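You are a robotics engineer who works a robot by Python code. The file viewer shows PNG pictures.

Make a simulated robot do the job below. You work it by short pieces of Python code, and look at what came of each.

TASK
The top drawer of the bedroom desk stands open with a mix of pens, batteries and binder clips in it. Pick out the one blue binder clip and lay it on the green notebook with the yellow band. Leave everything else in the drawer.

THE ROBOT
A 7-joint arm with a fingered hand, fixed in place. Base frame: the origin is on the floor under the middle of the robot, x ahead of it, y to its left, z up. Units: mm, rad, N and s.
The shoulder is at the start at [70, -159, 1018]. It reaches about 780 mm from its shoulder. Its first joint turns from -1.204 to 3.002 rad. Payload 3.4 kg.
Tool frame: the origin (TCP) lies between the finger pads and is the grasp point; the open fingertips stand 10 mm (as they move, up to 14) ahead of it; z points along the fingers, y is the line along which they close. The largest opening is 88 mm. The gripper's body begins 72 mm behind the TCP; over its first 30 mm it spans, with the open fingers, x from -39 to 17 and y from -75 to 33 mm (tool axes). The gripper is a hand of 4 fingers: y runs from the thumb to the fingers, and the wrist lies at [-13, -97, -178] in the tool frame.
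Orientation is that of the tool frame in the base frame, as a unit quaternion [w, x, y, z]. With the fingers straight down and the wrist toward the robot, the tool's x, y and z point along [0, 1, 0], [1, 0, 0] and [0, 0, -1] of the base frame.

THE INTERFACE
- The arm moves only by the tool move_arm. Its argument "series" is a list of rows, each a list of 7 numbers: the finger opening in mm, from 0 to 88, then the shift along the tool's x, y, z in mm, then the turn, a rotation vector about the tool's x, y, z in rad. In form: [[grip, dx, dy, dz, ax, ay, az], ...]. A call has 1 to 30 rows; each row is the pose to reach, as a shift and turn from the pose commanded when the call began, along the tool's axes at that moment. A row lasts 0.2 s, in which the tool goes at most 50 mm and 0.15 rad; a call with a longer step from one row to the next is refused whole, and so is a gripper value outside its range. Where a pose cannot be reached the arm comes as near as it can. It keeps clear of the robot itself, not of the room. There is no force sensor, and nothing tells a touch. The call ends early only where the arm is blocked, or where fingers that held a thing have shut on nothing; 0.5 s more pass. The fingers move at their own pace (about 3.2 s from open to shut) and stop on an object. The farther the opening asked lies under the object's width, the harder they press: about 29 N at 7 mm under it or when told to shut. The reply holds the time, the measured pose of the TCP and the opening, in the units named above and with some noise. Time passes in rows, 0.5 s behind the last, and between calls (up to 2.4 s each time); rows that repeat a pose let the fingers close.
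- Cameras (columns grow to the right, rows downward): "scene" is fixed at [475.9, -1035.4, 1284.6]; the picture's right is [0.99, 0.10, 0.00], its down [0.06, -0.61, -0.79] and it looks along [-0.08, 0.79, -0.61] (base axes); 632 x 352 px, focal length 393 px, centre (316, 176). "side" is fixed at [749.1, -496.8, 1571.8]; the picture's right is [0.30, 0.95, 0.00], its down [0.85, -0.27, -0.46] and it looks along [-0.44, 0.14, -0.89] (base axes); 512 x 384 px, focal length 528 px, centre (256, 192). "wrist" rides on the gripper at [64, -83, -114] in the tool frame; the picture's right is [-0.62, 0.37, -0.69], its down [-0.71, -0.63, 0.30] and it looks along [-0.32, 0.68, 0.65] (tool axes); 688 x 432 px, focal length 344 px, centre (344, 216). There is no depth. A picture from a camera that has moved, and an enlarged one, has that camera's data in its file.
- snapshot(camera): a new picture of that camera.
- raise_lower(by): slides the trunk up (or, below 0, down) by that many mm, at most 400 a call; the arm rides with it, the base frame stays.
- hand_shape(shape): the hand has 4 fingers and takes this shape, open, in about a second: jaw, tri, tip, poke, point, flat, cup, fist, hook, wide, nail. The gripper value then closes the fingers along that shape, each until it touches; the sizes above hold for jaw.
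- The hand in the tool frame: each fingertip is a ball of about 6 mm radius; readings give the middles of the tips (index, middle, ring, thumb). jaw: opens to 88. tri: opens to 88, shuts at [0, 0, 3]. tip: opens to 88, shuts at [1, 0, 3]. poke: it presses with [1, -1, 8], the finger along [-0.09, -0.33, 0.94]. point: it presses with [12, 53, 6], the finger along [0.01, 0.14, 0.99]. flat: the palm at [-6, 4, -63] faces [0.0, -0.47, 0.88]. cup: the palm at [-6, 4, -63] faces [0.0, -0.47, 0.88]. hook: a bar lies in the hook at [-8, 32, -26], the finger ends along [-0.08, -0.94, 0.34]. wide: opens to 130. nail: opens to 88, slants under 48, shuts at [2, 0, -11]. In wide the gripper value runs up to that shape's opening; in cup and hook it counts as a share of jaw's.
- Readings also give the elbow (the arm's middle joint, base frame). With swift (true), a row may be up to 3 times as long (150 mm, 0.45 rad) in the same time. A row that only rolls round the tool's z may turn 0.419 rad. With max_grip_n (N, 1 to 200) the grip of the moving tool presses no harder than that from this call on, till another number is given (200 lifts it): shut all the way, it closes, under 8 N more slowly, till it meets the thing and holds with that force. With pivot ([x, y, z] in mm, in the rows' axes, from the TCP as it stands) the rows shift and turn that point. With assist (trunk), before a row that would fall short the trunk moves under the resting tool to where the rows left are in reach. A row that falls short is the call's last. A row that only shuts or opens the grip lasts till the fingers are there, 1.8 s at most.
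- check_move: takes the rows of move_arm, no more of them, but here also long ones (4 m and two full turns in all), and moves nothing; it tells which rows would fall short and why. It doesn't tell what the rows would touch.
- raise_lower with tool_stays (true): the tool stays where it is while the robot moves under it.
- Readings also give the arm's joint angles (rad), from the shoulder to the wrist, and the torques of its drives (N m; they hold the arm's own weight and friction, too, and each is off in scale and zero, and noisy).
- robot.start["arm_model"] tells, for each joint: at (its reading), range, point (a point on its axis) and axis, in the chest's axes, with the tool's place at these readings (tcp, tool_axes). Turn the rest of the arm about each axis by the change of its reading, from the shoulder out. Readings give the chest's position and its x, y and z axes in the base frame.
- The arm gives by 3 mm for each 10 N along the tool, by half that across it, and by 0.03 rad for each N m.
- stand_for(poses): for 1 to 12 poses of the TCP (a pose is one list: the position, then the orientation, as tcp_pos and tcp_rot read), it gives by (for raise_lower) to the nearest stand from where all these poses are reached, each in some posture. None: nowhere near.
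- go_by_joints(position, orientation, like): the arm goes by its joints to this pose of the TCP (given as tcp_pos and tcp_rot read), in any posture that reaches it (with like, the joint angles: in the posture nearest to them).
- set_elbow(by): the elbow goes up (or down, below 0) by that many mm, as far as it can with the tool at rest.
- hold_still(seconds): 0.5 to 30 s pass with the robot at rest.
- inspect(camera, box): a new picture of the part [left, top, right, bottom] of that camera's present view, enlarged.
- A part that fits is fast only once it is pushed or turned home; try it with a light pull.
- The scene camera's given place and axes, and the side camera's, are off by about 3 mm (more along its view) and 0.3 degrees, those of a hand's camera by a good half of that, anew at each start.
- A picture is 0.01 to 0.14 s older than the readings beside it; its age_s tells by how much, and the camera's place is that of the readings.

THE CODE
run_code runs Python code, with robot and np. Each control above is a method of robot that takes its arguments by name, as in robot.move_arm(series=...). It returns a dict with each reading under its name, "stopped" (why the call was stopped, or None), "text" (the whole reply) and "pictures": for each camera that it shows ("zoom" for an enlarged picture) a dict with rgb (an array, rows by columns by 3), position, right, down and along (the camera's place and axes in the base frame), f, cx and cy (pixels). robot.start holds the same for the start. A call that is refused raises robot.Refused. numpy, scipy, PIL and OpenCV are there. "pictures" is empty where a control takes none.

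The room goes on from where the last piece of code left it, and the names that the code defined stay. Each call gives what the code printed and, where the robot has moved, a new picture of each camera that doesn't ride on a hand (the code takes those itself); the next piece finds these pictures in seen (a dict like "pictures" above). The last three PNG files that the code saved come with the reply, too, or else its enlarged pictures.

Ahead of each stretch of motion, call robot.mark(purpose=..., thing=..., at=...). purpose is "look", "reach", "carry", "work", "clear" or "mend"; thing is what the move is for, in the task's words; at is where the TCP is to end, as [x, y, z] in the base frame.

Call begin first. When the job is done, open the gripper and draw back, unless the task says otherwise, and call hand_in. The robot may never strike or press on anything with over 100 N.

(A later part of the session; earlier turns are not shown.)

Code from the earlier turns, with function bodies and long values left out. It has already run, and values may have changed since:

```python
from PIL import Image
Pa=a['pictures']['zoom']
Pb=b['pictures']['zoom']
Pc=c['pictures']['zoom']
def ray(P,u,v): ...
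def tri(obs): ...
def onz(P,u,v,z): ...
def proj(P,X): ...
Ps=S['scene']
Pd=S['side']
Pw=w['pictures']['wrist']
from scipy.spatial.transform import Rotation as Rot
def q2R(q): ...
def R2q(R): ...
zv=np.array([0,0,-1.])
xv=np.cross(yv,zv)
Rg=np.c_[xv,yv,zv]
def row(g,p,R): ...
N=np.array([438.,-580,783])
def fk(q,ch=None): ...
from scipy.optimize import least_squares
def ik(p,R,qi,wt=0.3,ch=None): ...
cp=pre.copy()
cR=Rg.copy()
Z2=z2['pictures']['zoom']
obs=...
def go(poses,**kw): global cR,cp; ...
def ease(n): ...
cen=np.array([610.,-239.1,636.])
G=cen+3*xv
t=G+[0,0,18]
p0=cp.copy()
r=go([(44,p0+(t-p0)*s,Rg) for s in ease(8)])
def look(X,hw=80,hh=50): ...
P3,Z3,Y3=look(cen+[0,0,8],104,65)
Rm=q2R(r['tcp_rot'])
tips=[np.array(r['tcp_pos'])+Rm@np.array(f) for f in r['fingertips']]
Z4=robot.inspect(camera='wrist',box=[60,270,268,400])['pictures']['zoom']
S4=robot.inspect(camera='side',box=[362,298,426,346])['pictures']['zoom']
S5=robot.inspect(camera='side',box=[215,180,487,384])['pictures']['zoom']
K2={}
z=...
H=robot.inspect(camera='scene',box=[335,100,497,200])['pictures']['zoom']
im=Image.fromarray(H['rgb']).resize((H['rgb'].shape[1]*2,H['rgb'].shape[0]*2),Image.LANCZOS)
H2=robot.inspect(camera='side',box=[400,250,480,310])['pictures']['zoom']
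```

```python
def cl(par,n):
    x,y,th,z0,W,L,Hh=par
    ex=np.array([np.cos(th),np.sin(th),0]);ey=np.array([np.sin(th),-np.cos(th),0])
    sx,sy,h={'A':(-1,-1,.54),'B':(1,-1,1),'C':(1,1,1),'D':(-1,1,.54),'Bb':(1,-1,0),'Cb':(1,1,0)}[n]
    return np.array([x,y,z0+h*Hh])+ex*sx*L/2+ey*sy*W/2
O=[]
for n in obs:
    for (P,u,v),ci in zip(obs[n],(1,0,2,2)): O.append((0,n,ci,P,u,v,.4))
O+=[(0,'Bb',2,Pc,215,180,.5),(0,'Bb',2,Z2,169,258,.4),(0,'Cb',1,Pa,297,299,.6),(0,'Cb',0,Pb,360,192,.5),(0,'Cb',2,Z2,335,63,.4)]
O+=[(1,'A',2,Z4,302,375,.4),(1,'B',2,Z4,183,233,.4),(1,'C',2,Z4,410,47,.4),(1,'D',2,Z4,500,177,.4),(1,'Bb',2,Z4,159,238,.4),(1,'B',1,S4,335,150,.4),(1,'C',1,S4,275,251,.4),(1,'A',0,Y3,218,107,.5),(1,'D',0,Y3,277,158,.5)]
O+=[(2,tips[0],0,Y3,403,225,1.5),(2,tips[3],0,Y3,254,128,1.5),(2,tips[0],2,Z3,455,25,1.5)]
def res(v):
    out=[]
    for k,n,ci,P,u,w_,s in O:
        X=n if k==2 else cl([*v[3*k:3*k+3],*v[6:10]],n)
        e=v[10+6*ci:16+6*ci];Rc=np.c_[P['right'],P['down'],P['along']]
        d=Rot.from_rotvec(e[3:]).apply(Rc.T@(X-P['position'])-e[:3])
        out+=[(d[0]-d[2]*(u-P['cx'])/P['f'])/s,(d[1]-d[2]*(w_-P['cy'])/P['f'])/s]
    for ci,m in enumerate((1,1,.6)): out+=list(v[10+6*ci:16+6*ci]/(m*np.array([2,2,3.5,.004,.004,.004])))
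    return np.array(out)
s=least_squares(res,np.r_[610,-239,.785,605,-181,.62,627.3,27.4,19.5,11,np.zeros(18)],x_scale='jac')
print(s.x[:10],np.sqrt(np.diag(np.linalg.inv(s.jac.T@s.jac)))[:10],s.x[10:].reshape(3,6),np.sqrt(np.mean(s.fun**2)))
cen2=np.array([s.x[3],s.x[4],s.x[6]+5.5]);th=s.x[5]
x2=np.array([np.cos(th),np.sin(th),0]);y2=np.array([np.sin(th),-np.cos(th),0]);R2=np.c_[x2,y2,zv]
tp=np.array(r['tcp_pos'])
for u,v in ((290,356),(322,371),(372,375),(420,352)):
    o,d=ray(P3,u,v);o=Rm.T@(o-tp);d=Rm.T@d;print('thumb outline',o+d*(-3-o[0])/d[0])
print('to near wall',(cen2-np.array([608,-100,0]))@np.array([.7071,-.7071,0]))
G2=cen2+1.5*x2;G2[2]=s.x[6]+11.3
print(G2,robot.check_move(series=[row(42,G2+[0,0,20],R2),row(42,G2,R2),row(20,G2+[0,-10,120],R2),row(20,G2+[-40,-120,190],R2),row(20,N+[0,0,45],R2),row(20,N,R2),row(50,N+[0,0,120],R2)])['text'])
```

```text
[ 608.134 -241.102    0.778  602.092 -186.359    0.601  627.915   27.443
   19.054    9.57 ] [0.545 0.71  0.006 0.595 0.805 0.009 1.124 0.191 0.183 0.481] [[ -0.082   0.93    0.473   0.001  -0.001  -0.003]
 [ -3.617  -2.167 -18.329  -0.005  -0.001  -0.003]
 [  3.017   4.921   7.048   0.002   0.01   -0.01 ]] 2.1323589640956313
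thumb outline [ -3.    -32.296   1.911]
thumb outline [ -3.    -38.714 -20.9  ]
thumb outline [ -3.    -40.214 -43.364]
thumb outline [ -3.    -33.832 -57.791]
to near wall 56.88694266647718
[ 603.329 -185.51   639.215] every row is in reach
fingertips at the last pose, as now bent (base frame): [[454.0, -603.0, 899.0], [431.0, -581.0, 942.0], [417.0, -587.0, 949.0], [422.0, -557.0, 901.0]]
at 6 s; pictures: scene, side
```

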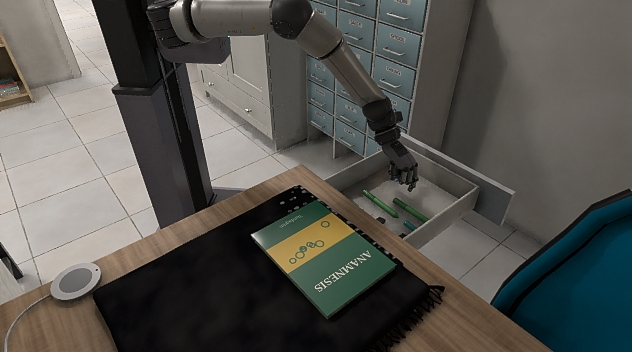

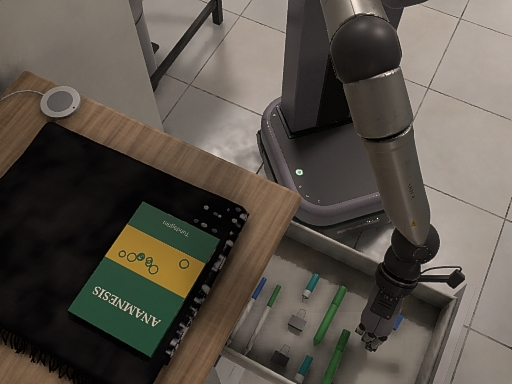

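```python
for k,n,ci,P,u,w_,sg in O:
    if k<2: print(k,n,ci,onz(P,u,w_,{'A':633.5,'D':633.5,'B':638.7,'C':638.7}.get(n,628)))
for P in (Pa,S4,Z4,Y3,Z2,Pc): print({x:P[x] for x in P if x!='rgb'})
S6=robot.inspect(camera='side',box=[362,298,426,346])['pictures']['zoom'];Image.fromarray(S6['rgb']).save('y.png')
Z6=robot.inspect(camera='wrist',box=[60,270,268,400])['pictures']['zoom'];Image.fromarray(Z6['rgb']).save('z.png')
Y6=robot.inspect(camera='scene',box=[378,170,414,190])['pictures']['zoom'];Image.fromarray(Y6['rgb']).save('x.png')
print({x:Z6[x] for x in Z6 if x!='rgb'})
```

```text
0 A 1 [ 592.872 -238.06   633.5  ]
0 A 0 [ 590.712 -235.25   633.5  ]
0 A 2 [ 592.459 -235.684  633.5  ]
0 A 2 [ 594.115 -236.769  633.5  ]
0 B 1 [ 606.525 -224.485  638.7  ]
0 B 0 [ 604.813 -221.904  638.7  ]
0 B 2 [ 606.435 -221.67   638.7  ]
0 B 2 [ 607.809 -222.918  638.7  ]
0 C 1 [ 625.763 -243.991  638.7  ]
0 C 0 [ 624.158 -240.801  638.7  ]
0 C 2 [ 625.982 -241.085  638.7  ]
0 C 2 [ 627.478 -242.047  638.7  ]
0 D 1 [ 612.112 -257.189  633.5  ]
0 D 0 [ 610.127 -254.625  633.5  ]
0 D 2 [ 612.047 -255.103  633.5  ]
0 D 2 [ 613.72  -256.195  633.5  ]
0 Bb 2 [ 606.357 -221.843  628.   ]
0 Bb 2 [ 607.837 -222.852  628.   ]
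0 Cb 1 [ 625.681 -244.046  628.   ]
0 Cb 0 [ 623.827 -241.73   628.   ]
0 Cb 2 [ 627.74 -242.82  628.  ]
1 A 2 [ 589.345 -175.235  633.5  ]
1 B 2 [ 605.284 -163.812  638.7  ]
1 C 2 [ 621.34  -186.057  638.7  ]
1 D 2 [ 605.582 -197.582  633.5  ]
1 Bb 2 [ 605.435 -164.043  628.   ]
1 B 1 [ 602.775 -175.388  638.7  ]
1 C 1 [ 619.18  -197.386  638.7  ]
1 A 0 [ 584.549 -178.04   633.5  ]
1 D 0 [ 601.25 -201.65  633.5 ]
{'position': array([ 749.1, -496.8, 1571.8]), 'right': array([0.3  , 0.954, 0.   ]), 'down': array([ 0.846, -0.267, -0.462]), 'along': array([-0.441,  0.139, -0.887]), 'f': 4220.1, 'cx': -632.0, 'cy': -904.0, 'age_s': 0.108}
{'position': array([ 749.1, -496.8, 1571.8]), 'right': array([0.3  , 0.954, 0.   ]), 'down': array([ 0.846, -0.267, -0.462]), 'along': array([-0.441,  0.139, -0.887]), 'f': 4220.1, 'cx': -848.0, 'cy': -848.0, 'age_s': 0.103}
{'position': array([ 602.3, -134.4,  773.3]), 'right': array([-0.18 , -0.7  ,  0.691]), 'down': array([-0.951, -0.056, -0.303]), 'along': array([ 0.251, -0.712, -0.656]), 'f': 1138.7, 'cx': 939.4, 'cy': -177.6, 'age_s': 0.023}
{'position': array([  475.9, -1035.4,  1284.6]), 'right': array([0.995, 0.104, 0.   ]), 'down': array([ 0.064, -0.608, -0.791]), 'along': array([-0.082,  0.787, -0.612]), 'f': 3450.1, 'cx': -421.3, 'cy': 105.8, 'age_s': 0.07}
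{'position': array([ 598.1, -134. ,  894.7]), 'right': array([-0.179, -0.698,  0.693]), 'down': array([-0.951, -0.058, -0.303]), 'along': array([ 0.251, -0.714, -0.654]), 'f': 2114.8, 'cx': 1265.4, 'cy': -416.7, 'age_s': 0.032}
{'position': array([ 375.2, -239.4, 1146.3]), 'right': array([ 0.369, -0.621,  0.692]), 'down': array([-0.63 , -0.714, -0.305]), 'along': array([ 0.683, -0.323, -0.655]), 'f': 2960.7, 'cx': 1926.4, 'cy': 181.6, 'age_s': 0.028}
{'position': array([ 602.3, -134.4,  773.3]), 'right': array([-0.18 , -0.7  ,  0.691]), 'down': array([-0.951, -0.056, -0.303]), 'along': array([ 0.251, -0.712, -0.656]), 'f': 1138.7, 'cx': 939.4, 'cy': -177.6, 'age_s': 0.023}
at 6 s; pictures: y.png, z.png, x.png
```

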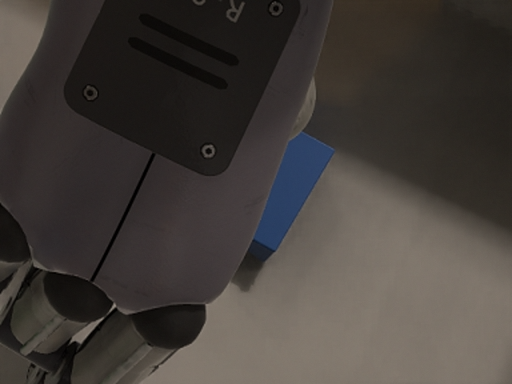

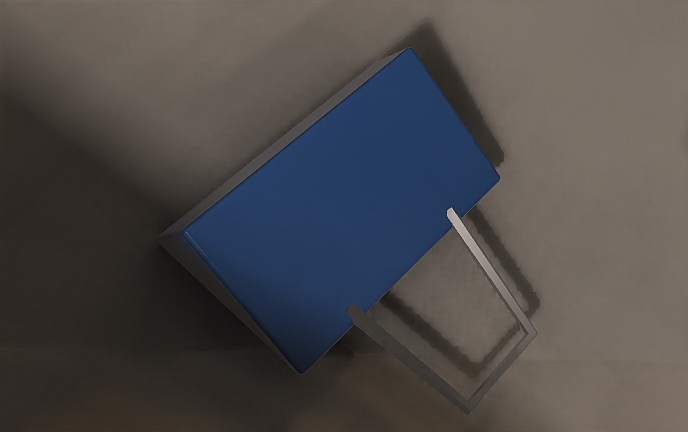

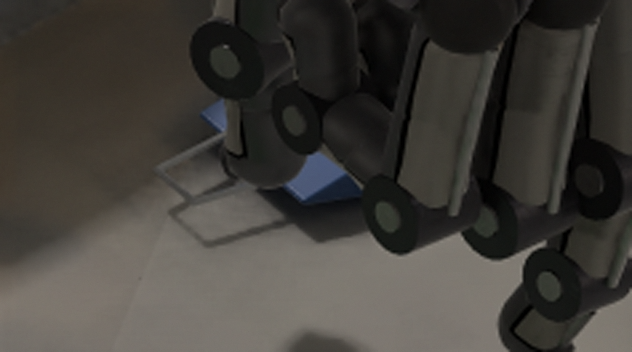

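```python
r=robot.hold_still(seconds=0.7);print(r['text'])
P7=robot.snapshot(camera='wrist')['pictures']['wrist'];Image.fromarray(P7['rgb']).save('w.png')
S7=robot.inspect(camera='side',box=[372,295,436,343])['pictures']['zoom'];Image.fromarray(S7['rgb']).save('y.png')
Y7=robot.inspect(camera='scene',box=[366,160,420,190])['pictures']['zoom'];Image.fromarray(Y7['rgb']).save('x.png')
```

```text
time_s: 6.8
tcp_pos: [612.6, -237.2, 658.2]
tcp_rot: [-0.002, 0.925, 0.381, -0.001]
gripper_width: 43.2
shape: tip
fingertips: [[-0.2, 28.4, 4.5], [-7.2, -2.9, -39.0], [-20.7, -6.4, -46.1], [0.4, -28.0, 3.1]]
joint angles: [1.805, 0.248, 0.284, 1.241, -1.686, -0.634, 2.011]
joint torques: [15.07, -0.77, 2.26, -3.18, -0.15, -0.24, -0.03]
elbow: [342.5, -221.5, 1055.5]
trunk travel left (down, up): [-640.0, 200.0]
chest position: [0.9, -0.4, 1017.4]
chest axes: [[1.0, 0.0, -0.001], [0.0, 1.0, 0.0011], [0.001, -0.0011, 1.0]]
at 7 s; pictures: scene, side, w.png, y.png, x.png
```

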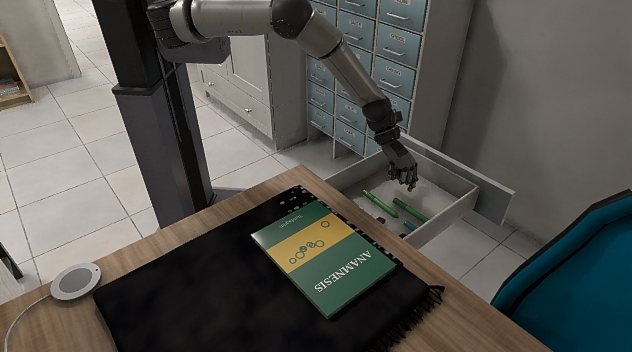

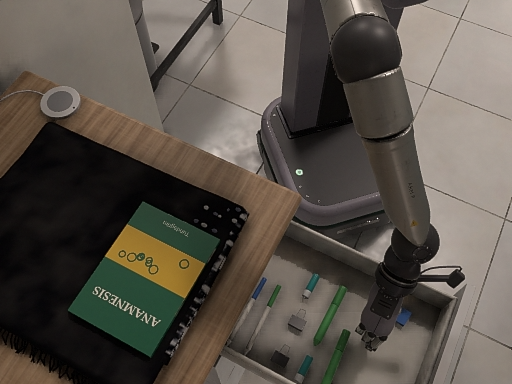

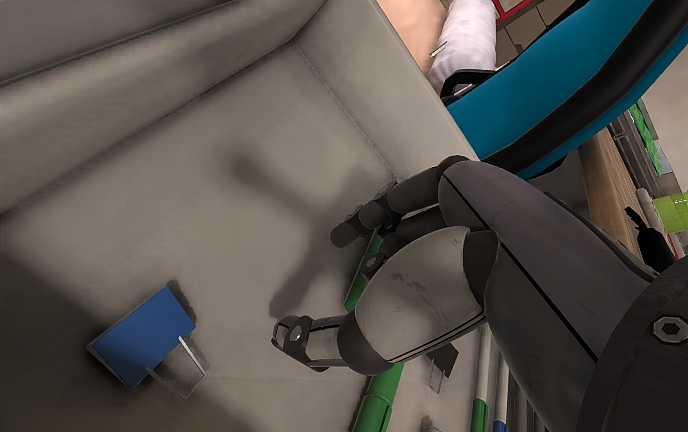

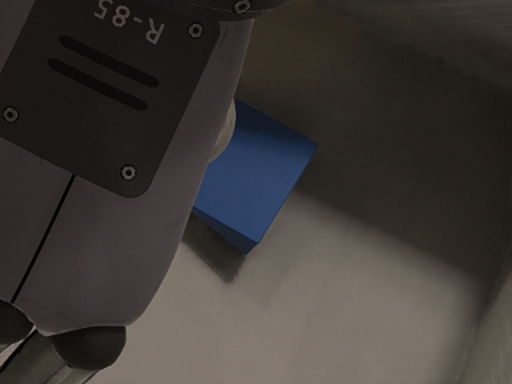

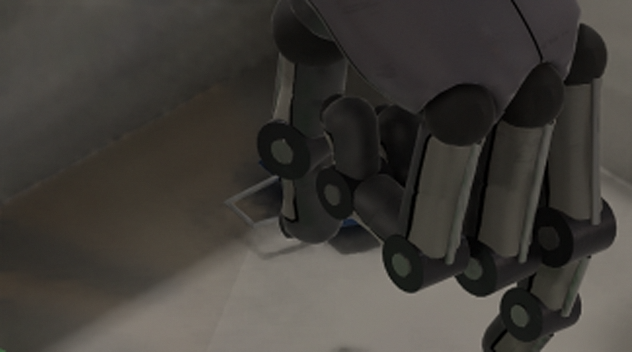

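```python
Z7=robot.inspect(camera='wrist',box=[45,275,253,405])['pictures']['zoom'];Image.fromarray(Z7['rgb']).save('z.png')
O=[o for o in O if o[0]!=1]+[(1,'A',2,P7,131,389,.5),(1,'B',2,P7,92,344,.5),(1,'C',2,P7,167,286,.5),(1,'D',2,P7,196,325,.5),(1,'B',1,S7,319,145,.4),(1,'C',1,S7,257,245,.4),(1,'Cb',1,S7,247,255,.6),(1,'A',0,Y7,257,163,.7)]
for k,n,ci,P,u,w_,sg in O:
    if k==1: print(k,n,ci,onz(P,u,w_,{'A':633.5,'D':633.5,'B':638.7,'C':638.7}.get(n,628)),P['age_s'])
s=least_squares(res,np.r_[610,-239,.785,605,-175,.62,627.3,27.4,19.5,11,np.zeros(18)],x_scale='jac')
print(s.x[:10],np.sqrt(np.diag(np.linalg.inv(s.jac.T@s.jac)))[:10],s.x[10:].reshape(3,6),np.sqrt(np.mean(s.fun**2)))
cen2=np.array([s.x[3],s.x[4],s.x[6]+5.5]);th=s.x[5]
x2=np.array([np.cos(th),np.sin(th),0]);y2=np.array([np.sin(th),-np.cos(th),0]);R2=np.c_[x2,y2,zv]
print('to near wall',(cen2-np.array([608,-100,0]))@np.array([.7071,-.7071,0]))
W7=robot.inspect(camera='side',box=[385,262,481,334])['pictures']['zoom'];Image.fromarray(np.clip(W7['rgb']*1.5,0,255).astype('uint8')).resize((1024,768)).save('y.png')
V7=robot.inspect(camera='scene',box=[318,135,426,195])['pictures']['zoom'];Image.fromarray(np.clip(V7['rgb']*1.5,0,255).astype('uint8')).resize((1264,704)).save('x.png');print(V7['rgb'].shape)
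```

```text
1 A 2 [ 588.742 -168.929  633.5  ] 0.023
1 B 2 [ 604.864 -157.49   638.7  ] 0.023
1 C 2 [ 620.616 -179.784  638.7  ] 0.023
1 D 2 [ 605.437 -191.315  633.5  ] 0.023
1 B 1 [ 601.125 -159.049  638.7  ] 0.07
1 C 1 [ 617.268 -181.623  638.7  ] 0.07
1 Cb 1 [ 617.115 -181.071  628.   ] 0.07
1 A 0 [ 582.602 -168.175  633.5  ] 0.104
[ 609.302 -239.825    0.782  602.251 -174.67     0.629  628.119   27.537
   19.378   10.696] [0.554 0.729 0.006 0.624 0.855 0.011 1.137 0.194 0.19  0.481] [[ 0.054  0.388  0.761  0.    -0.002 -0.002]
 [ 0.014 -0.494 -1.209 -0.001 -0.002 -0.005]
 [ 0.213  2.567 -0.15  -0.002 -0.002 -0.002]] 0.6644225257377572
to near wall 48.73397657117368
(352, 632, 3)
at 7 s; pictures: z.png, y.png, x.png
```

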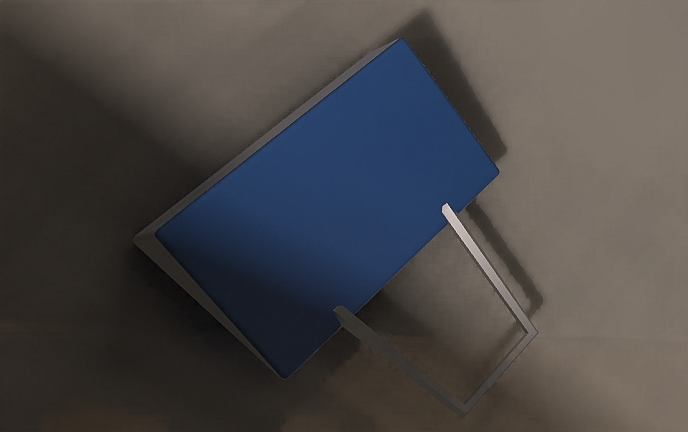

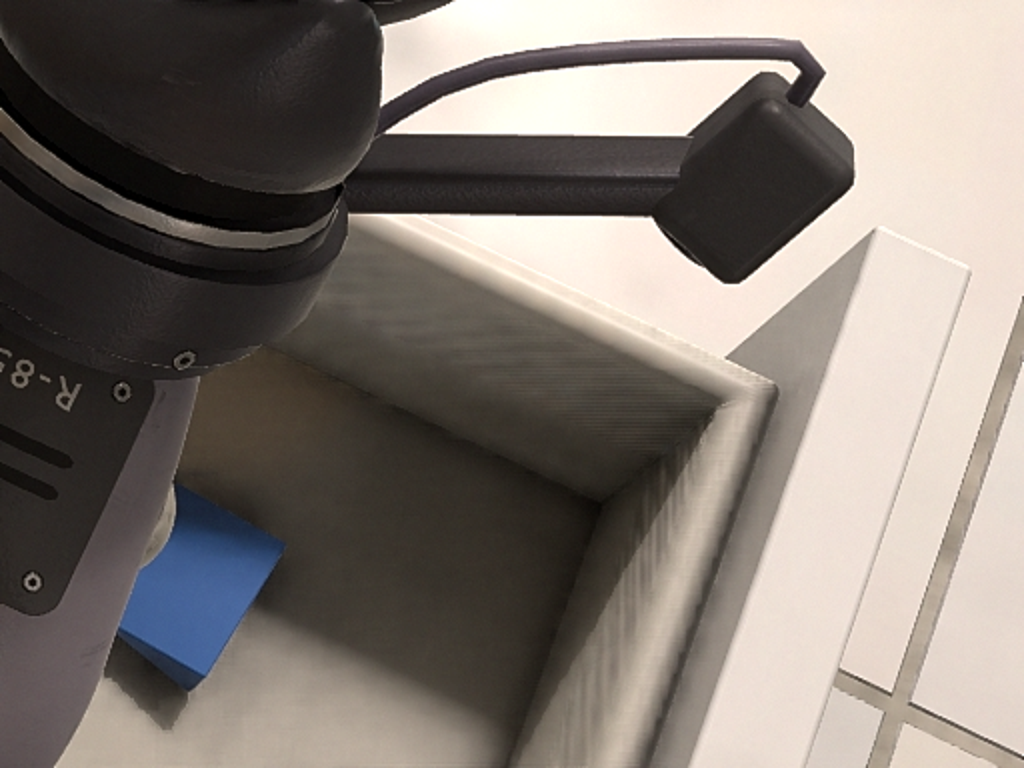

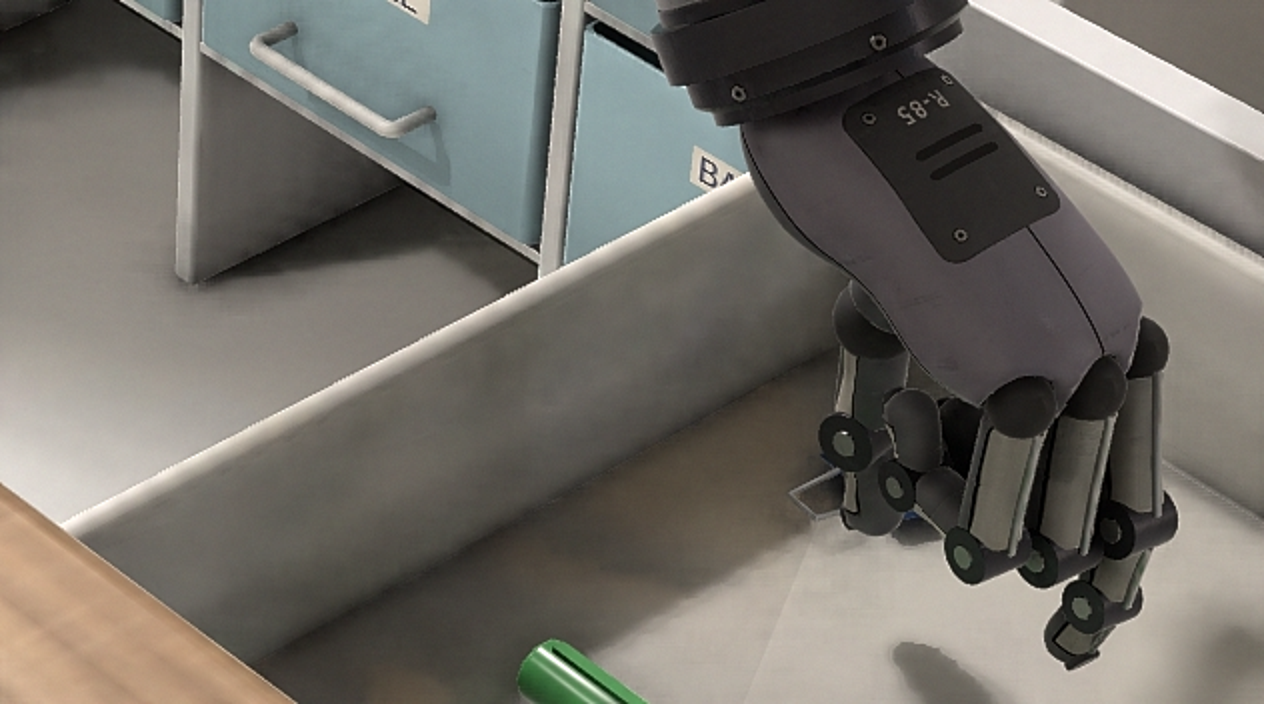

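```python
nw=np.array([.7071,-.7071,0])
fb=onz(W7,603/2,501/2,628);fb2=onz(V7,400/2,582/2,628)
def onplane(P,u,v,p,n):
    o,d=ray(P,u,v);return o+d*((p-o)@n)/(d@n)
wt_=onplane(V7,300/2,416/2,fb2,nw)
print(fb,(cen2-fb)@nw,(cen2-fb2)@nw,wt_)
G2=cen2+1.5*x2;G2[2]=639.0
p0=cp.copy();top=G2+[0,0,20]
from scipy.spatial.transform import Slerp
sl=Slerp([0,1],Rot.from_matrix([cR,R2]))
poses=[(39,p0+(top-p0)*e+[0,0,4*np.sin(np.pi*e)],sl(e).as_matrix()) for e in ease(5)]+[(39,G2+[0,0,h],R2) for h in (14,7,2,0)]
ck=robot.check_move(series=[row(*p) for p in poses]);print(ck['text'])
if 'every row' in ck['text'] and min((cen2-fb)@nw,(cen2-fb2)@nw)>45 and wt_[2]<700:
    robot.mark(purpose='reach',thing='blue binder clip',at=[float(v) for v in G2])
    r=go(poses)
    P8,Z8,Y8=look(cen2,104,65)
```

```text
[ 608.619 -100.761  628.   ] 47.75861831903259 50.635831772957886 [ 462.885 -242.425  691.301]
every row is in reach
fingertips at the last pose, as now bent (base frame): [[620.0, -196.0, 635.0], [596.0, -175.0, 678.0], [583.0, -181.0, 685.0], [587.0, -151.0, 637.0]]
time_s: 9.0
tcp_pos: [604.2, -173.8, 638.4]
tcp_rot: [-0.002, 0.95, 0.311, 0.0]
gripper_width: 39.0
shape: tip
fingertips: [[-0.3, 24.6, 3.8], [-6.8, -2.6, -39.3], [-20.7, -6.2, -47.3], [0.2, -25.5, 2.1]]
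joint angles: [1.724, 0.101, 0.356, 1.164, -1.574, -0.808, 2.14]
joint torques: [14.62, 0.14, 1.95, -2.7, -0.3, -0.2, 0.02]
elbow: [347.7, -179.7, 1032.8]
joints allow a turn about the tool's z of: [0.698, -2.269]
trunk travel left (down, up): [-640.0, 200.0]
chest position: [0.9, -0.2, 1016.5]
chest axes: [[1.0, 0.0, -0.001], [0.0, 1.0, 0.0009], [0.001, -0.0009, 1.0]]
at 9 s; pictures: scene, side, w.png, z.png, y.png
```

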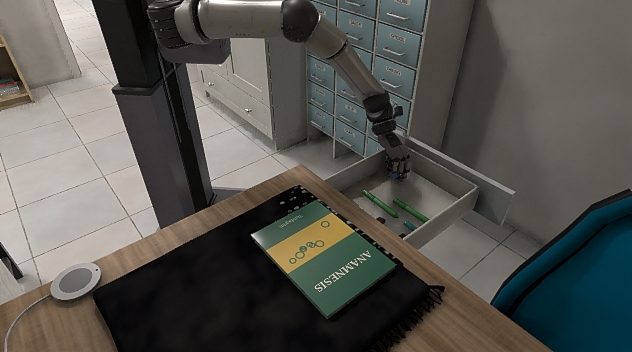

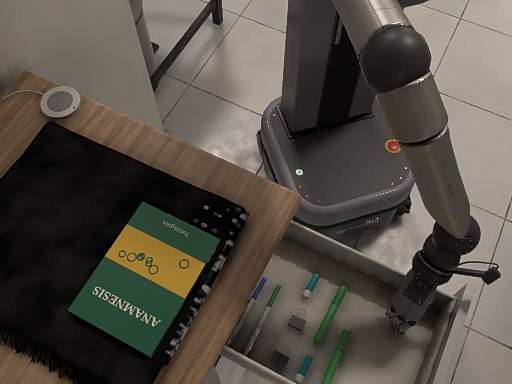

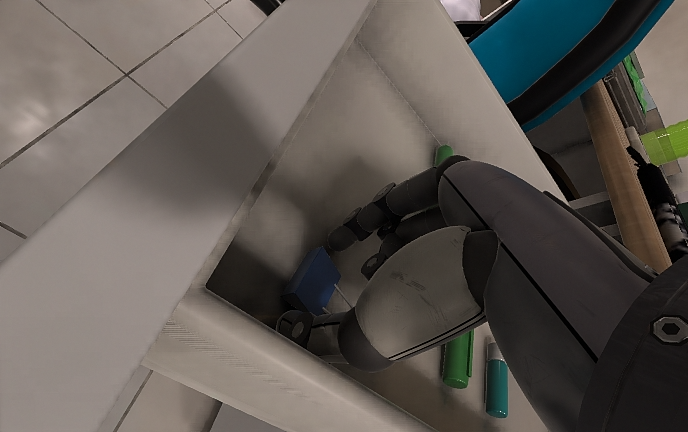

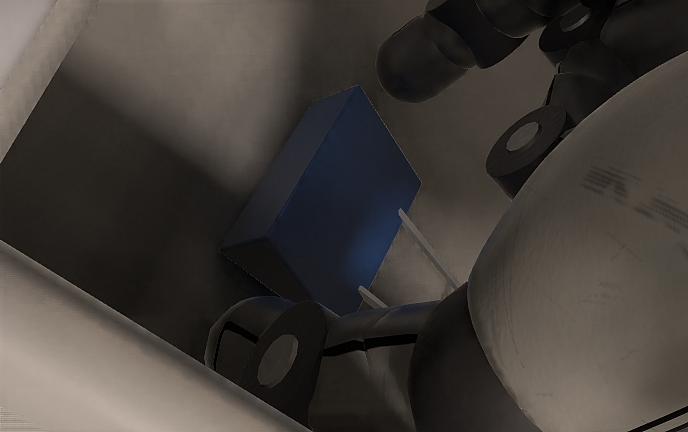

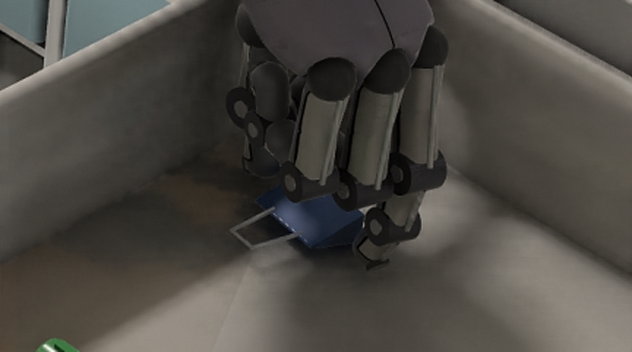

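```python
def corr(P,ci):
    e=s.x[10+6*ci:16+6*ci];Rc=np.c_[P['right'],P['down'],P['along']];Rn=Rc@Rot.from_rotvec(e[3:]).as_matrix().T
    return dict(P,position=P['position']+Rc@e[:3],right=Rn[:,0],down=Rn[:,1],along=Rn[:,2])
Zc,Yc=corr(Z8,2),corr(Y8,0)
for n,a_,b_ in (('index',(408,70),(372,247)),('thumb',(250,342),(262,158)),('C',(359,85),(361,212)),('D',(421,183),(308,248))):
    X,e=tri([(Zc,*a_),(Yc,*b_)]);print(n,X,R2.T@(X-cen2),e)
for n in ('B','C','D','Bb'):print(n,proj(Zc,cl([*s.x[3:10]],n)))
Image.fromarray(np.clip(Z8['rgb']*2.2,0,255).astype('uint8')).save('z.png')
Y9=robot.inspect(camera='scene',box=[380,168,416,188])['pictures']['zoom'];Image.fromarray(np.clip(Y9['rgb']*2.,0,255).astype('uint8')).save('y.png')
```

```text
index [ 618.543 -192.259  635.947] [ 2.822 23.808 -2.328] [0.5, 0.5]
thumb [ 588.902 -151.724  637.168] [  2.71  -26.408  -3.549] [1.3, 1.3]
C [ 616.673 -178.745  638.909] [ 9.263 11.782 -5.29 ] [0.4, 0.4]
D [ 600.914 -190.914  633.089] [-10.64   12.347   0.531] [0.6, 0.6]
B [270.779 229.2  ]
C [362.988  75.768]
D [425.232 174.803]
Bb [220.996 242.864]
at 9 s; pictures: z.png, y.png
```

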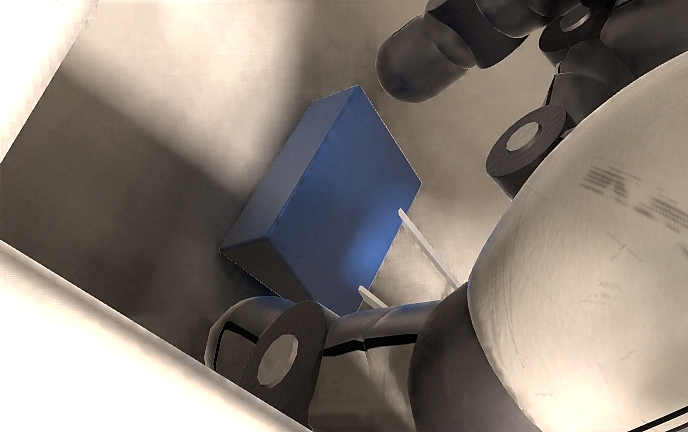

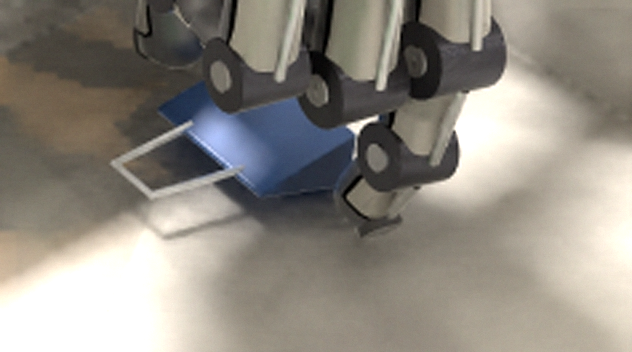

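```python
G3=G2-0.8*x2-0.5*y2+[0,0,-1.2]
robot.mark(purpose='reach',thing='blue binder clip',at=[float(v) for v in G3])
r=go([(35,G3,R2),(18,G3,R2)],max_grip_n=9)
P9,Z9,Y9=look(cen2,104,65)
Image.fromarray(np.clip(Z9['rgb']*2.,0,255).astype('uint8')).save('z.png')
```

```text
time_s: 10.7
tcp_pos: [603.3, -173.3, 638.4]
tcp_rot: [-0.002, 0.95, 0.311, 0.001]
gripper_width: 25.0
shape: tip
fingertips: [[1.1, 17.2, 3.0], [-7.1, -3.1, -45.3], [-21.0, -5.2, -52.1], [0.0, -18.3, 2.1]]
joint angles: [1.723, 0.099, 0.354, 1.162, -1.576, -0.808, 2.143]
joint torques: [15.11, -0.2, 2.19, -3.06, -0.2, -0.28, -0.02]
elbow: [349.4, -177.8, 1033.0]
joints allow a turn about the tool's z of: [0.698, -2.269]
trunk travel left (down, up): [-640.0, 200.0]
chest position: [1.0, -0.2, 1016.5]
chest axes: [[1.0, 0.0, -0.001], [0.0, 1.0, 0.0009], [0.001, -0.0009, 1.0]]
at 11 s; pictures: scene, side, w.png, y.png, z.png
```

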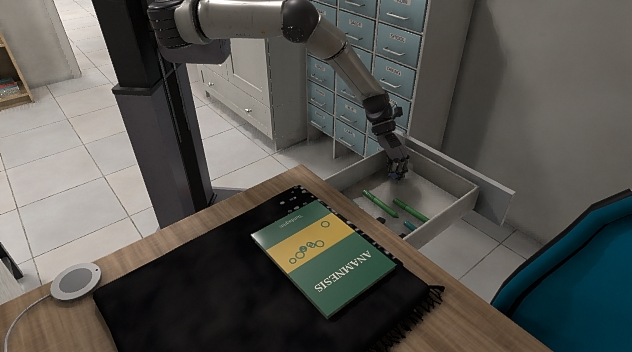

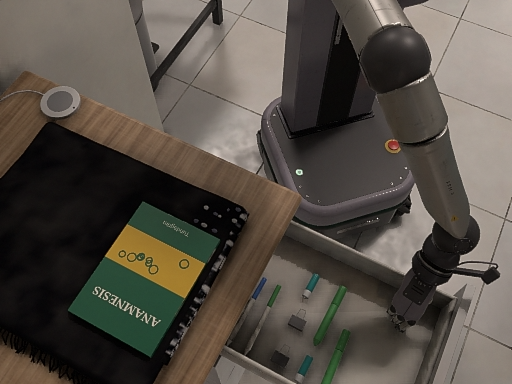

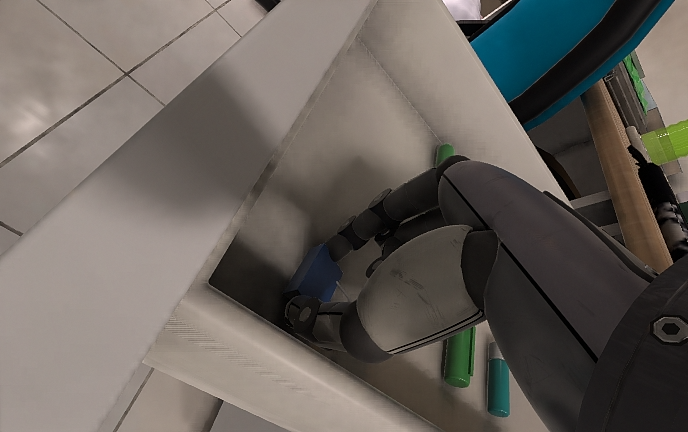

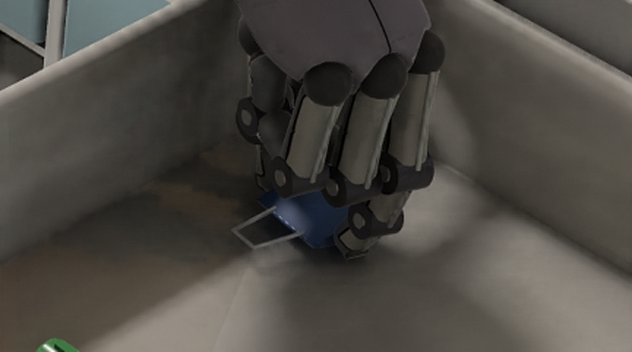

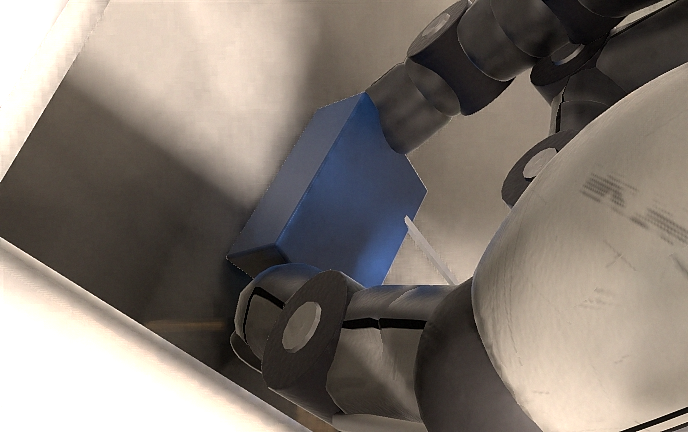

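```python
Na=robot.inspect(camera='side',box=[104,232,200,304])['pictures']['zoom'];Image.fromarray(Na['rgb']).save('x.png')
Nb=robot.inspect(camera='scene',box=[268,216,358,266])['pictures']['zoom'];Image.fromarray(Nb['rgb']).save('y.png')
```

```text
at 11 s; pictures: x.png, y.png
```

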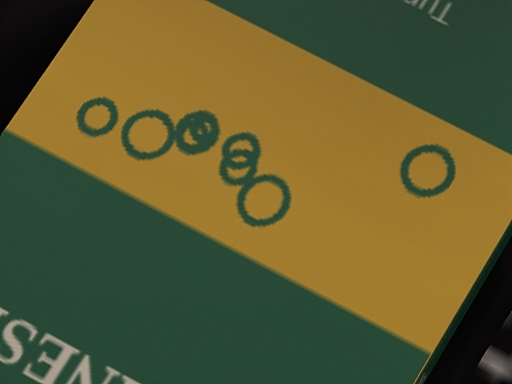

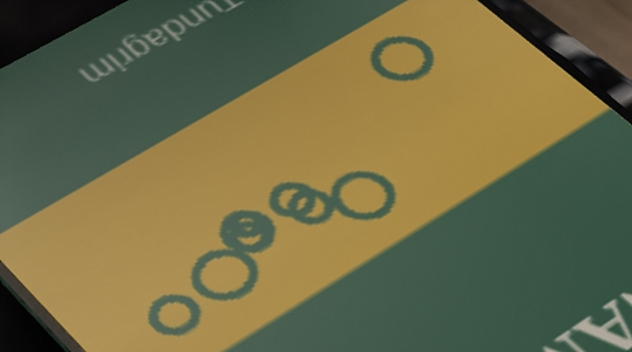

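```python
Nac,Nbc=corr(Na,1),corr(Nb,0);rings=[]
for a_,b_ in (((97,117),(175,315)),((148,134),(225,275)),((264,200),(364,195)),((428,171),(402,59))):
    X,e=tri([(Nac,*a_),(Nbc,*b_)]);rings.append(X);print(X,e,tri([(Na,*a_),(Nb,*b_)])[0])
zn=np.mean([X[2] for X in rings])
N=np.array([439.,-578.,zn+10.3]);Nup=N+[0,0,14]
from scipy.interpolate import PchipInterpolator
wp=np.array([cp,cp+[1,-2,35],cp+[3,-18,105],[585,-275,812],[525,-420,846],[462,-540,836],[441,-575,812],Nup])
dd=np.r_[0,np.cumsum(np.linalg.norm(np.diff(wp,axis=0),axis=1))];sp=PchipInterpolator(dd,wp)
u=ease(22);sl=Slerp([0,1],Rot.from_matrix([R2,Rg]))
poses=[(18,sp(e*dd[-1]),sl(np.clip((e-.2)/.7,0,1)).as_matrix()) for e in u]
print(np.linalg.norm(np.diff([cp]+[p[1] for p in poses],axis=0),axis=1))
ck=robot.check_move(series=[row(*p) for p in poses]);print(ck['text'])
if 'every row' in ck['text'] and abs(zn-772)<4:
    robot.mark(purpose='carry',thing='blue binder clip',at=[float(v) for v in N])
    r=go(poses)
    P10,Z10,Y10=look(Nup-[0,0,8],104,65)
```

```text
[ 393.196 -609.519  772.051] [0.9, 0.9] [ 393.698 -610.789  772.496]
[ 403.279 -595.962  771.899] [0.9, 0.9] [ 403.716 -597.2    772.356]
[ 434.314 -567.189  772.043] [0.8, 0.8] [ 434.601 -568.305  772.522]
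[ 439.938 -518.332  771.42 ] [0.6, 0.6] [ 440.039 -519.535  772.008]
[ 3.488 10.01  15.814 21.341 26.899 28.264 30.332 38.065 39.214 36.635
 39.686 40.626 39.311 37.246 36.209 33.305 28.891 25.267 23.15  13.799
 10.158  3.814]
every row is in reach
fingertips at the last pose, as now bent (base frame): [[452.0, -589.0, 793.0], [432.0, -581.0, 841.0], [420.0, -588.0, 848.0], [426.0, -565.0, 794.0]]
time_s: 15.5
tcp_pos: [439.8, -578.2, 797.4]
tcp_rot: [-0.001, 0.925, 0.38, -0.002]
gripper_width: 25.0
shape: tip
fingertips: [[1.1, 17.2, 3.0], [-6.6, -2.0, -49.4], [-21.4, -4.2, -54.9], [0.0, -18.3, 2.1]]
joint angles: [2.744, 0.984, -0.44, 1.463, -1.4, -0.367, 0.922]
joint torques: [6.85, -9.69, 4.22, -3.67, -0.14, 0.3, 0.03]
elbow: [149.7, -399.2, 1142.5]
joints allow a turn about the tool's z of: [1.745, -0.175]
trunk travel left (down, up): [-640.0, 200.0]
chest position: [0.9, -2.5, 1017.9]
chest axes: [[1.0, 0.0, -0.0003], [0.0, 1.0, 0.0021], [0.0003, -0.0021, 1.0]]
at 16 s; pictures: scene, side, w.png, z.png, y.png
```

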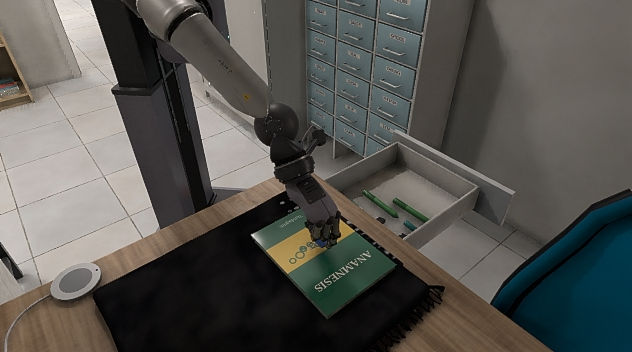

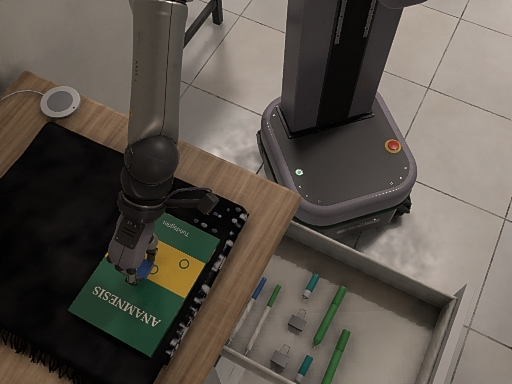

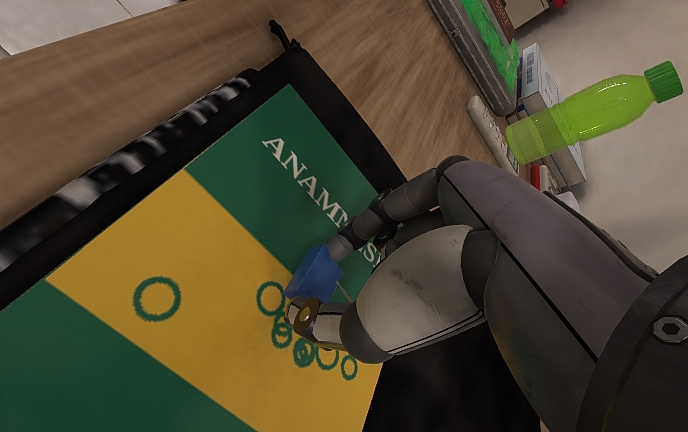

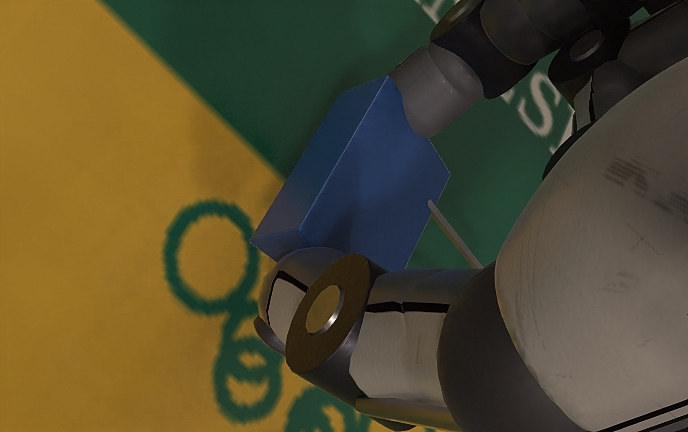

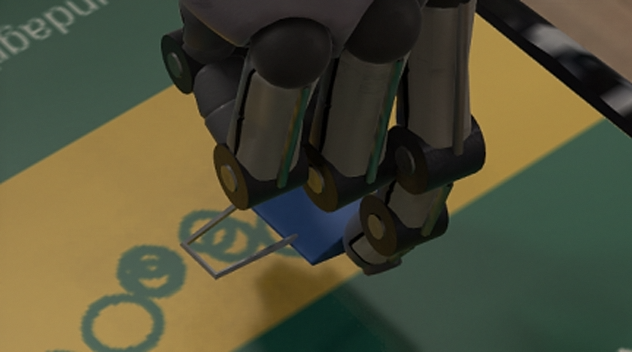

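```python
Zc,Yc=corr(Z10,2),corr(Y10,0)
Dn=tri([(Zc,451,173),(Yc,313,264)]);rg=tri([(corr(P10,2),157,298),(Nbc,402,59),(Nac,428,171)]);print(Dn,rg)
gap=Dn[0][2]-5.4-zn;print('gap',gap)
drop=float(np.clip((gap+15.2)/2+0.2,14,16.5))
p0=cp.copy();N=p0-[0,0,drop]
robot.mark(purpose='carry',thing='blue binder clip',at=[float(v) for v in N])
r=go([(18,p0+(N-p0)*e,Rg) for e in (.3,.65,.9,1)])
P11,Z11,Y11=look(N-[0,0,6],104,65)
```

```text
(array([ 440.901, -595.755,  792.794]), [0.3, 0.3]) (array([ 440.317, -518.31 ,  771.653]), [0.6, 0.4, 0.8])
gap 15.54075253272265
time_s: 16.8
tcp_pos: [438.9, -578.5, 782.0]
tcp_rot: [0.0, 0.925, 0.381, 0.001]
gripper_width: 25.0
shape: tip
fingertips: [[1.1, 17.2, 3.0], [-6.6, -2.0, -49.4], [-21.4, -4.2, -54.9], [0.0, -18.3, 2.1]]
joint angles: [2.681, 0.983, -0.436, 1.459, -1.435, -0.307, 0.984]
joint torques: [6.63, -9.8, 3.29, -2.86, -0.03, 0.11, 0.0]
elbow: [158.5, -400.8, 1136.6]
joints allow a turn about the tool's z of: [1.745, 0.0]
trunk travel left (down, up): [-640.0, 200.0]
chest position: [0.8, -2.3, 1017.7]
chest axes: [[1.0, 0.0, -0.0001], [0.0, 1.0, 0.0019], [0.0001, -0.0019, 1.0]]
at 17 s; pictures: scene, side, w.png, z.png, y.png
```

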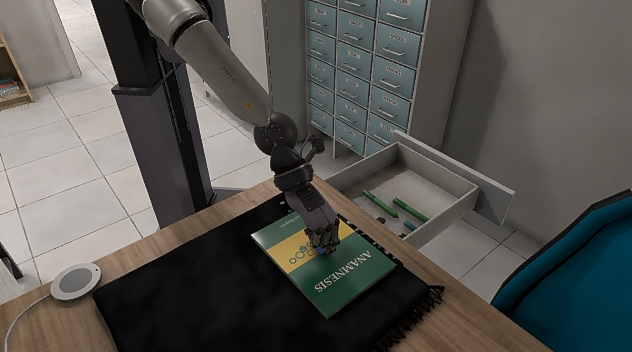

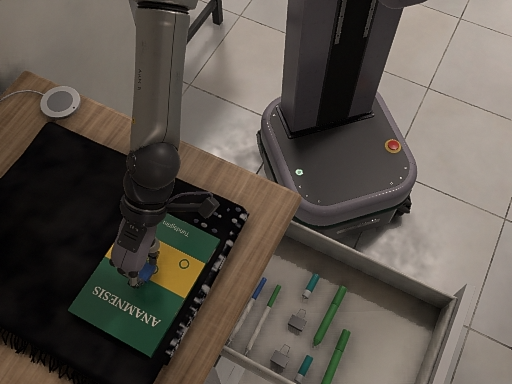

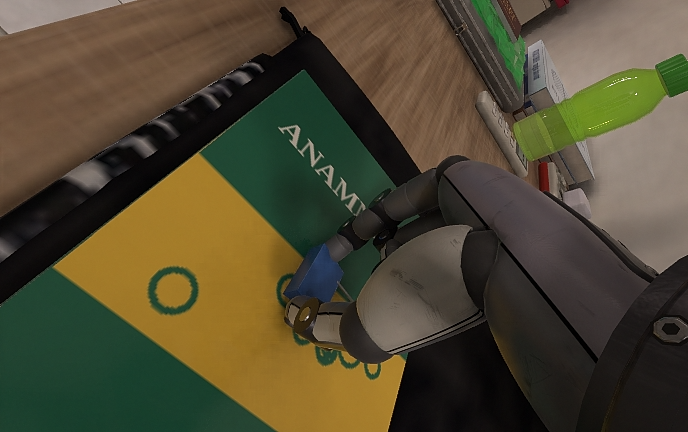

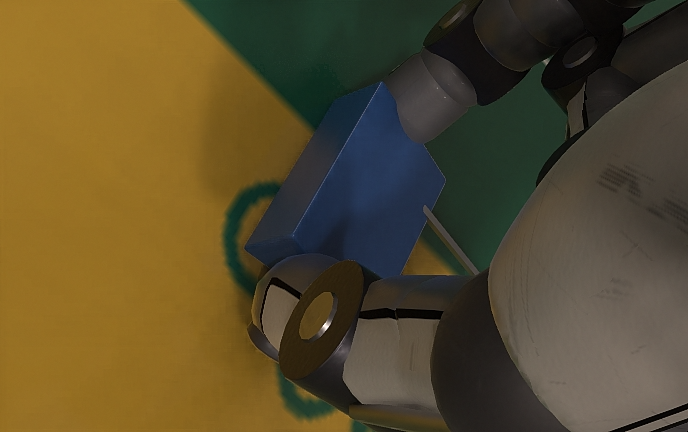

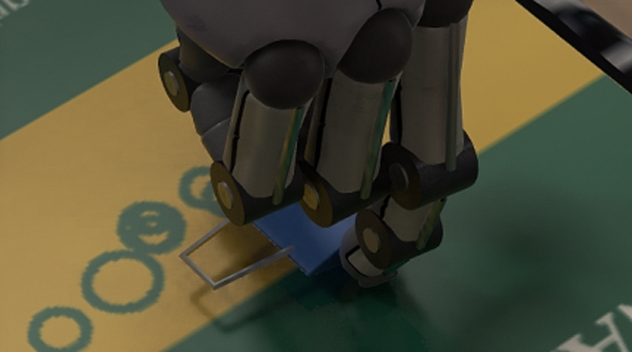

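```python
end=N+[0,45,150]
poses=[(38,N,Rg)]+[(min(88,42+7*i),N+[0,45*e*e,150*e],Rg) for i,e in enumerate(ease(8))]
ck=robot.check_move(series=[row(*p) for p in poses]);print(ck['text'])
if 'every row' in ck['text']:
    robot.mark(purpose='clear',thing='blue binder clip',at=[float(v) for v in end])
    r=go(poses)
    for n,cam,box in (('x','scene',[232,195,448,325]),('y','side',[215,255,405,384]),('z','side',[55,195,271,357])):
        Image.fromarray(robot.inspect(camera=cam,box=box)['pictures']['zoom']['rgb']).save(n+'.png')
```

```text
every row is in reach
fingertips at the last pose, as now bent (base frame): [[452.0, -544.0, 928.0], [433.0, -536.0, 980.0], [421.0, -545.0, 986.0], [426.0, -520.0, 929.0]]
time_s: 20.0
tcp_pos: [437.6, -533.3, 929.5]
tcp_rot: [0.0, 0.925, 0.381, 0.001]
gripper_width: 79.2
shape: tip
fingertips: [[-0.3, 45.9, 2.4], [-6.9, -2.6, -39.0], [-21.2, -6.2, -45.2], [-0.1, -50.4, 0.8]]
joint angles: [2.932, 0.569, -0.6, 1.616, -0.724, -0.429, 0.513]
joint torques: [7.43, -8.52, 2.94, -4.63, -0.02, 0.23, -0.05]
elbow: [137.4, -325.5, 1236.9]
joints allow a turn about the tool's z of: [1.92, 0.0]
trunk travel left (down, up): [-640.0, 200.0]
chest position: [0.9, -1.5, 1017.3]
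chest axes: [[1.0, 0.0, -0.0002], [0.0, 1.0, 0.0018], [0.0002, -0.0018, 1.0]]
at 22 s; pictures: scene, side, x.png, y.png, z.png
```

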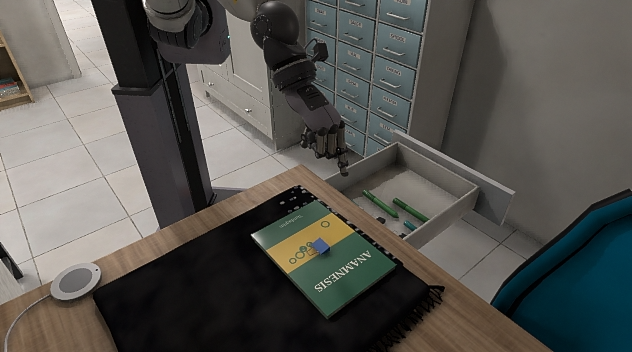

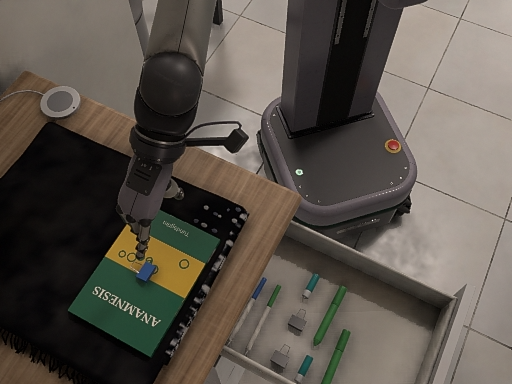

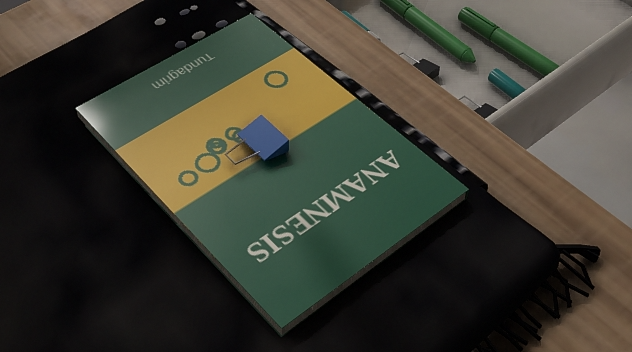

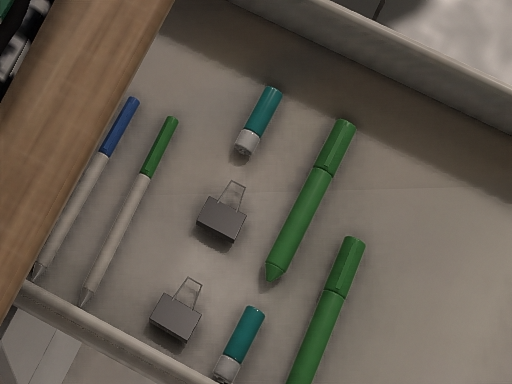

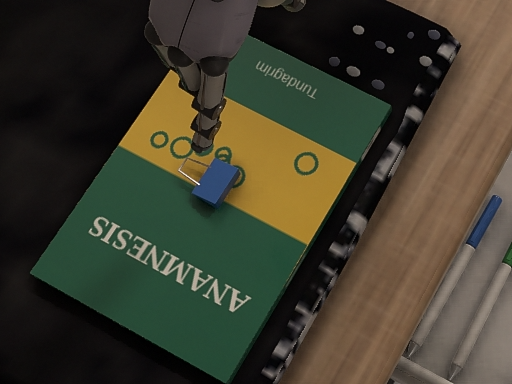

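Request:
hand_in()

```text
Handed in.
```

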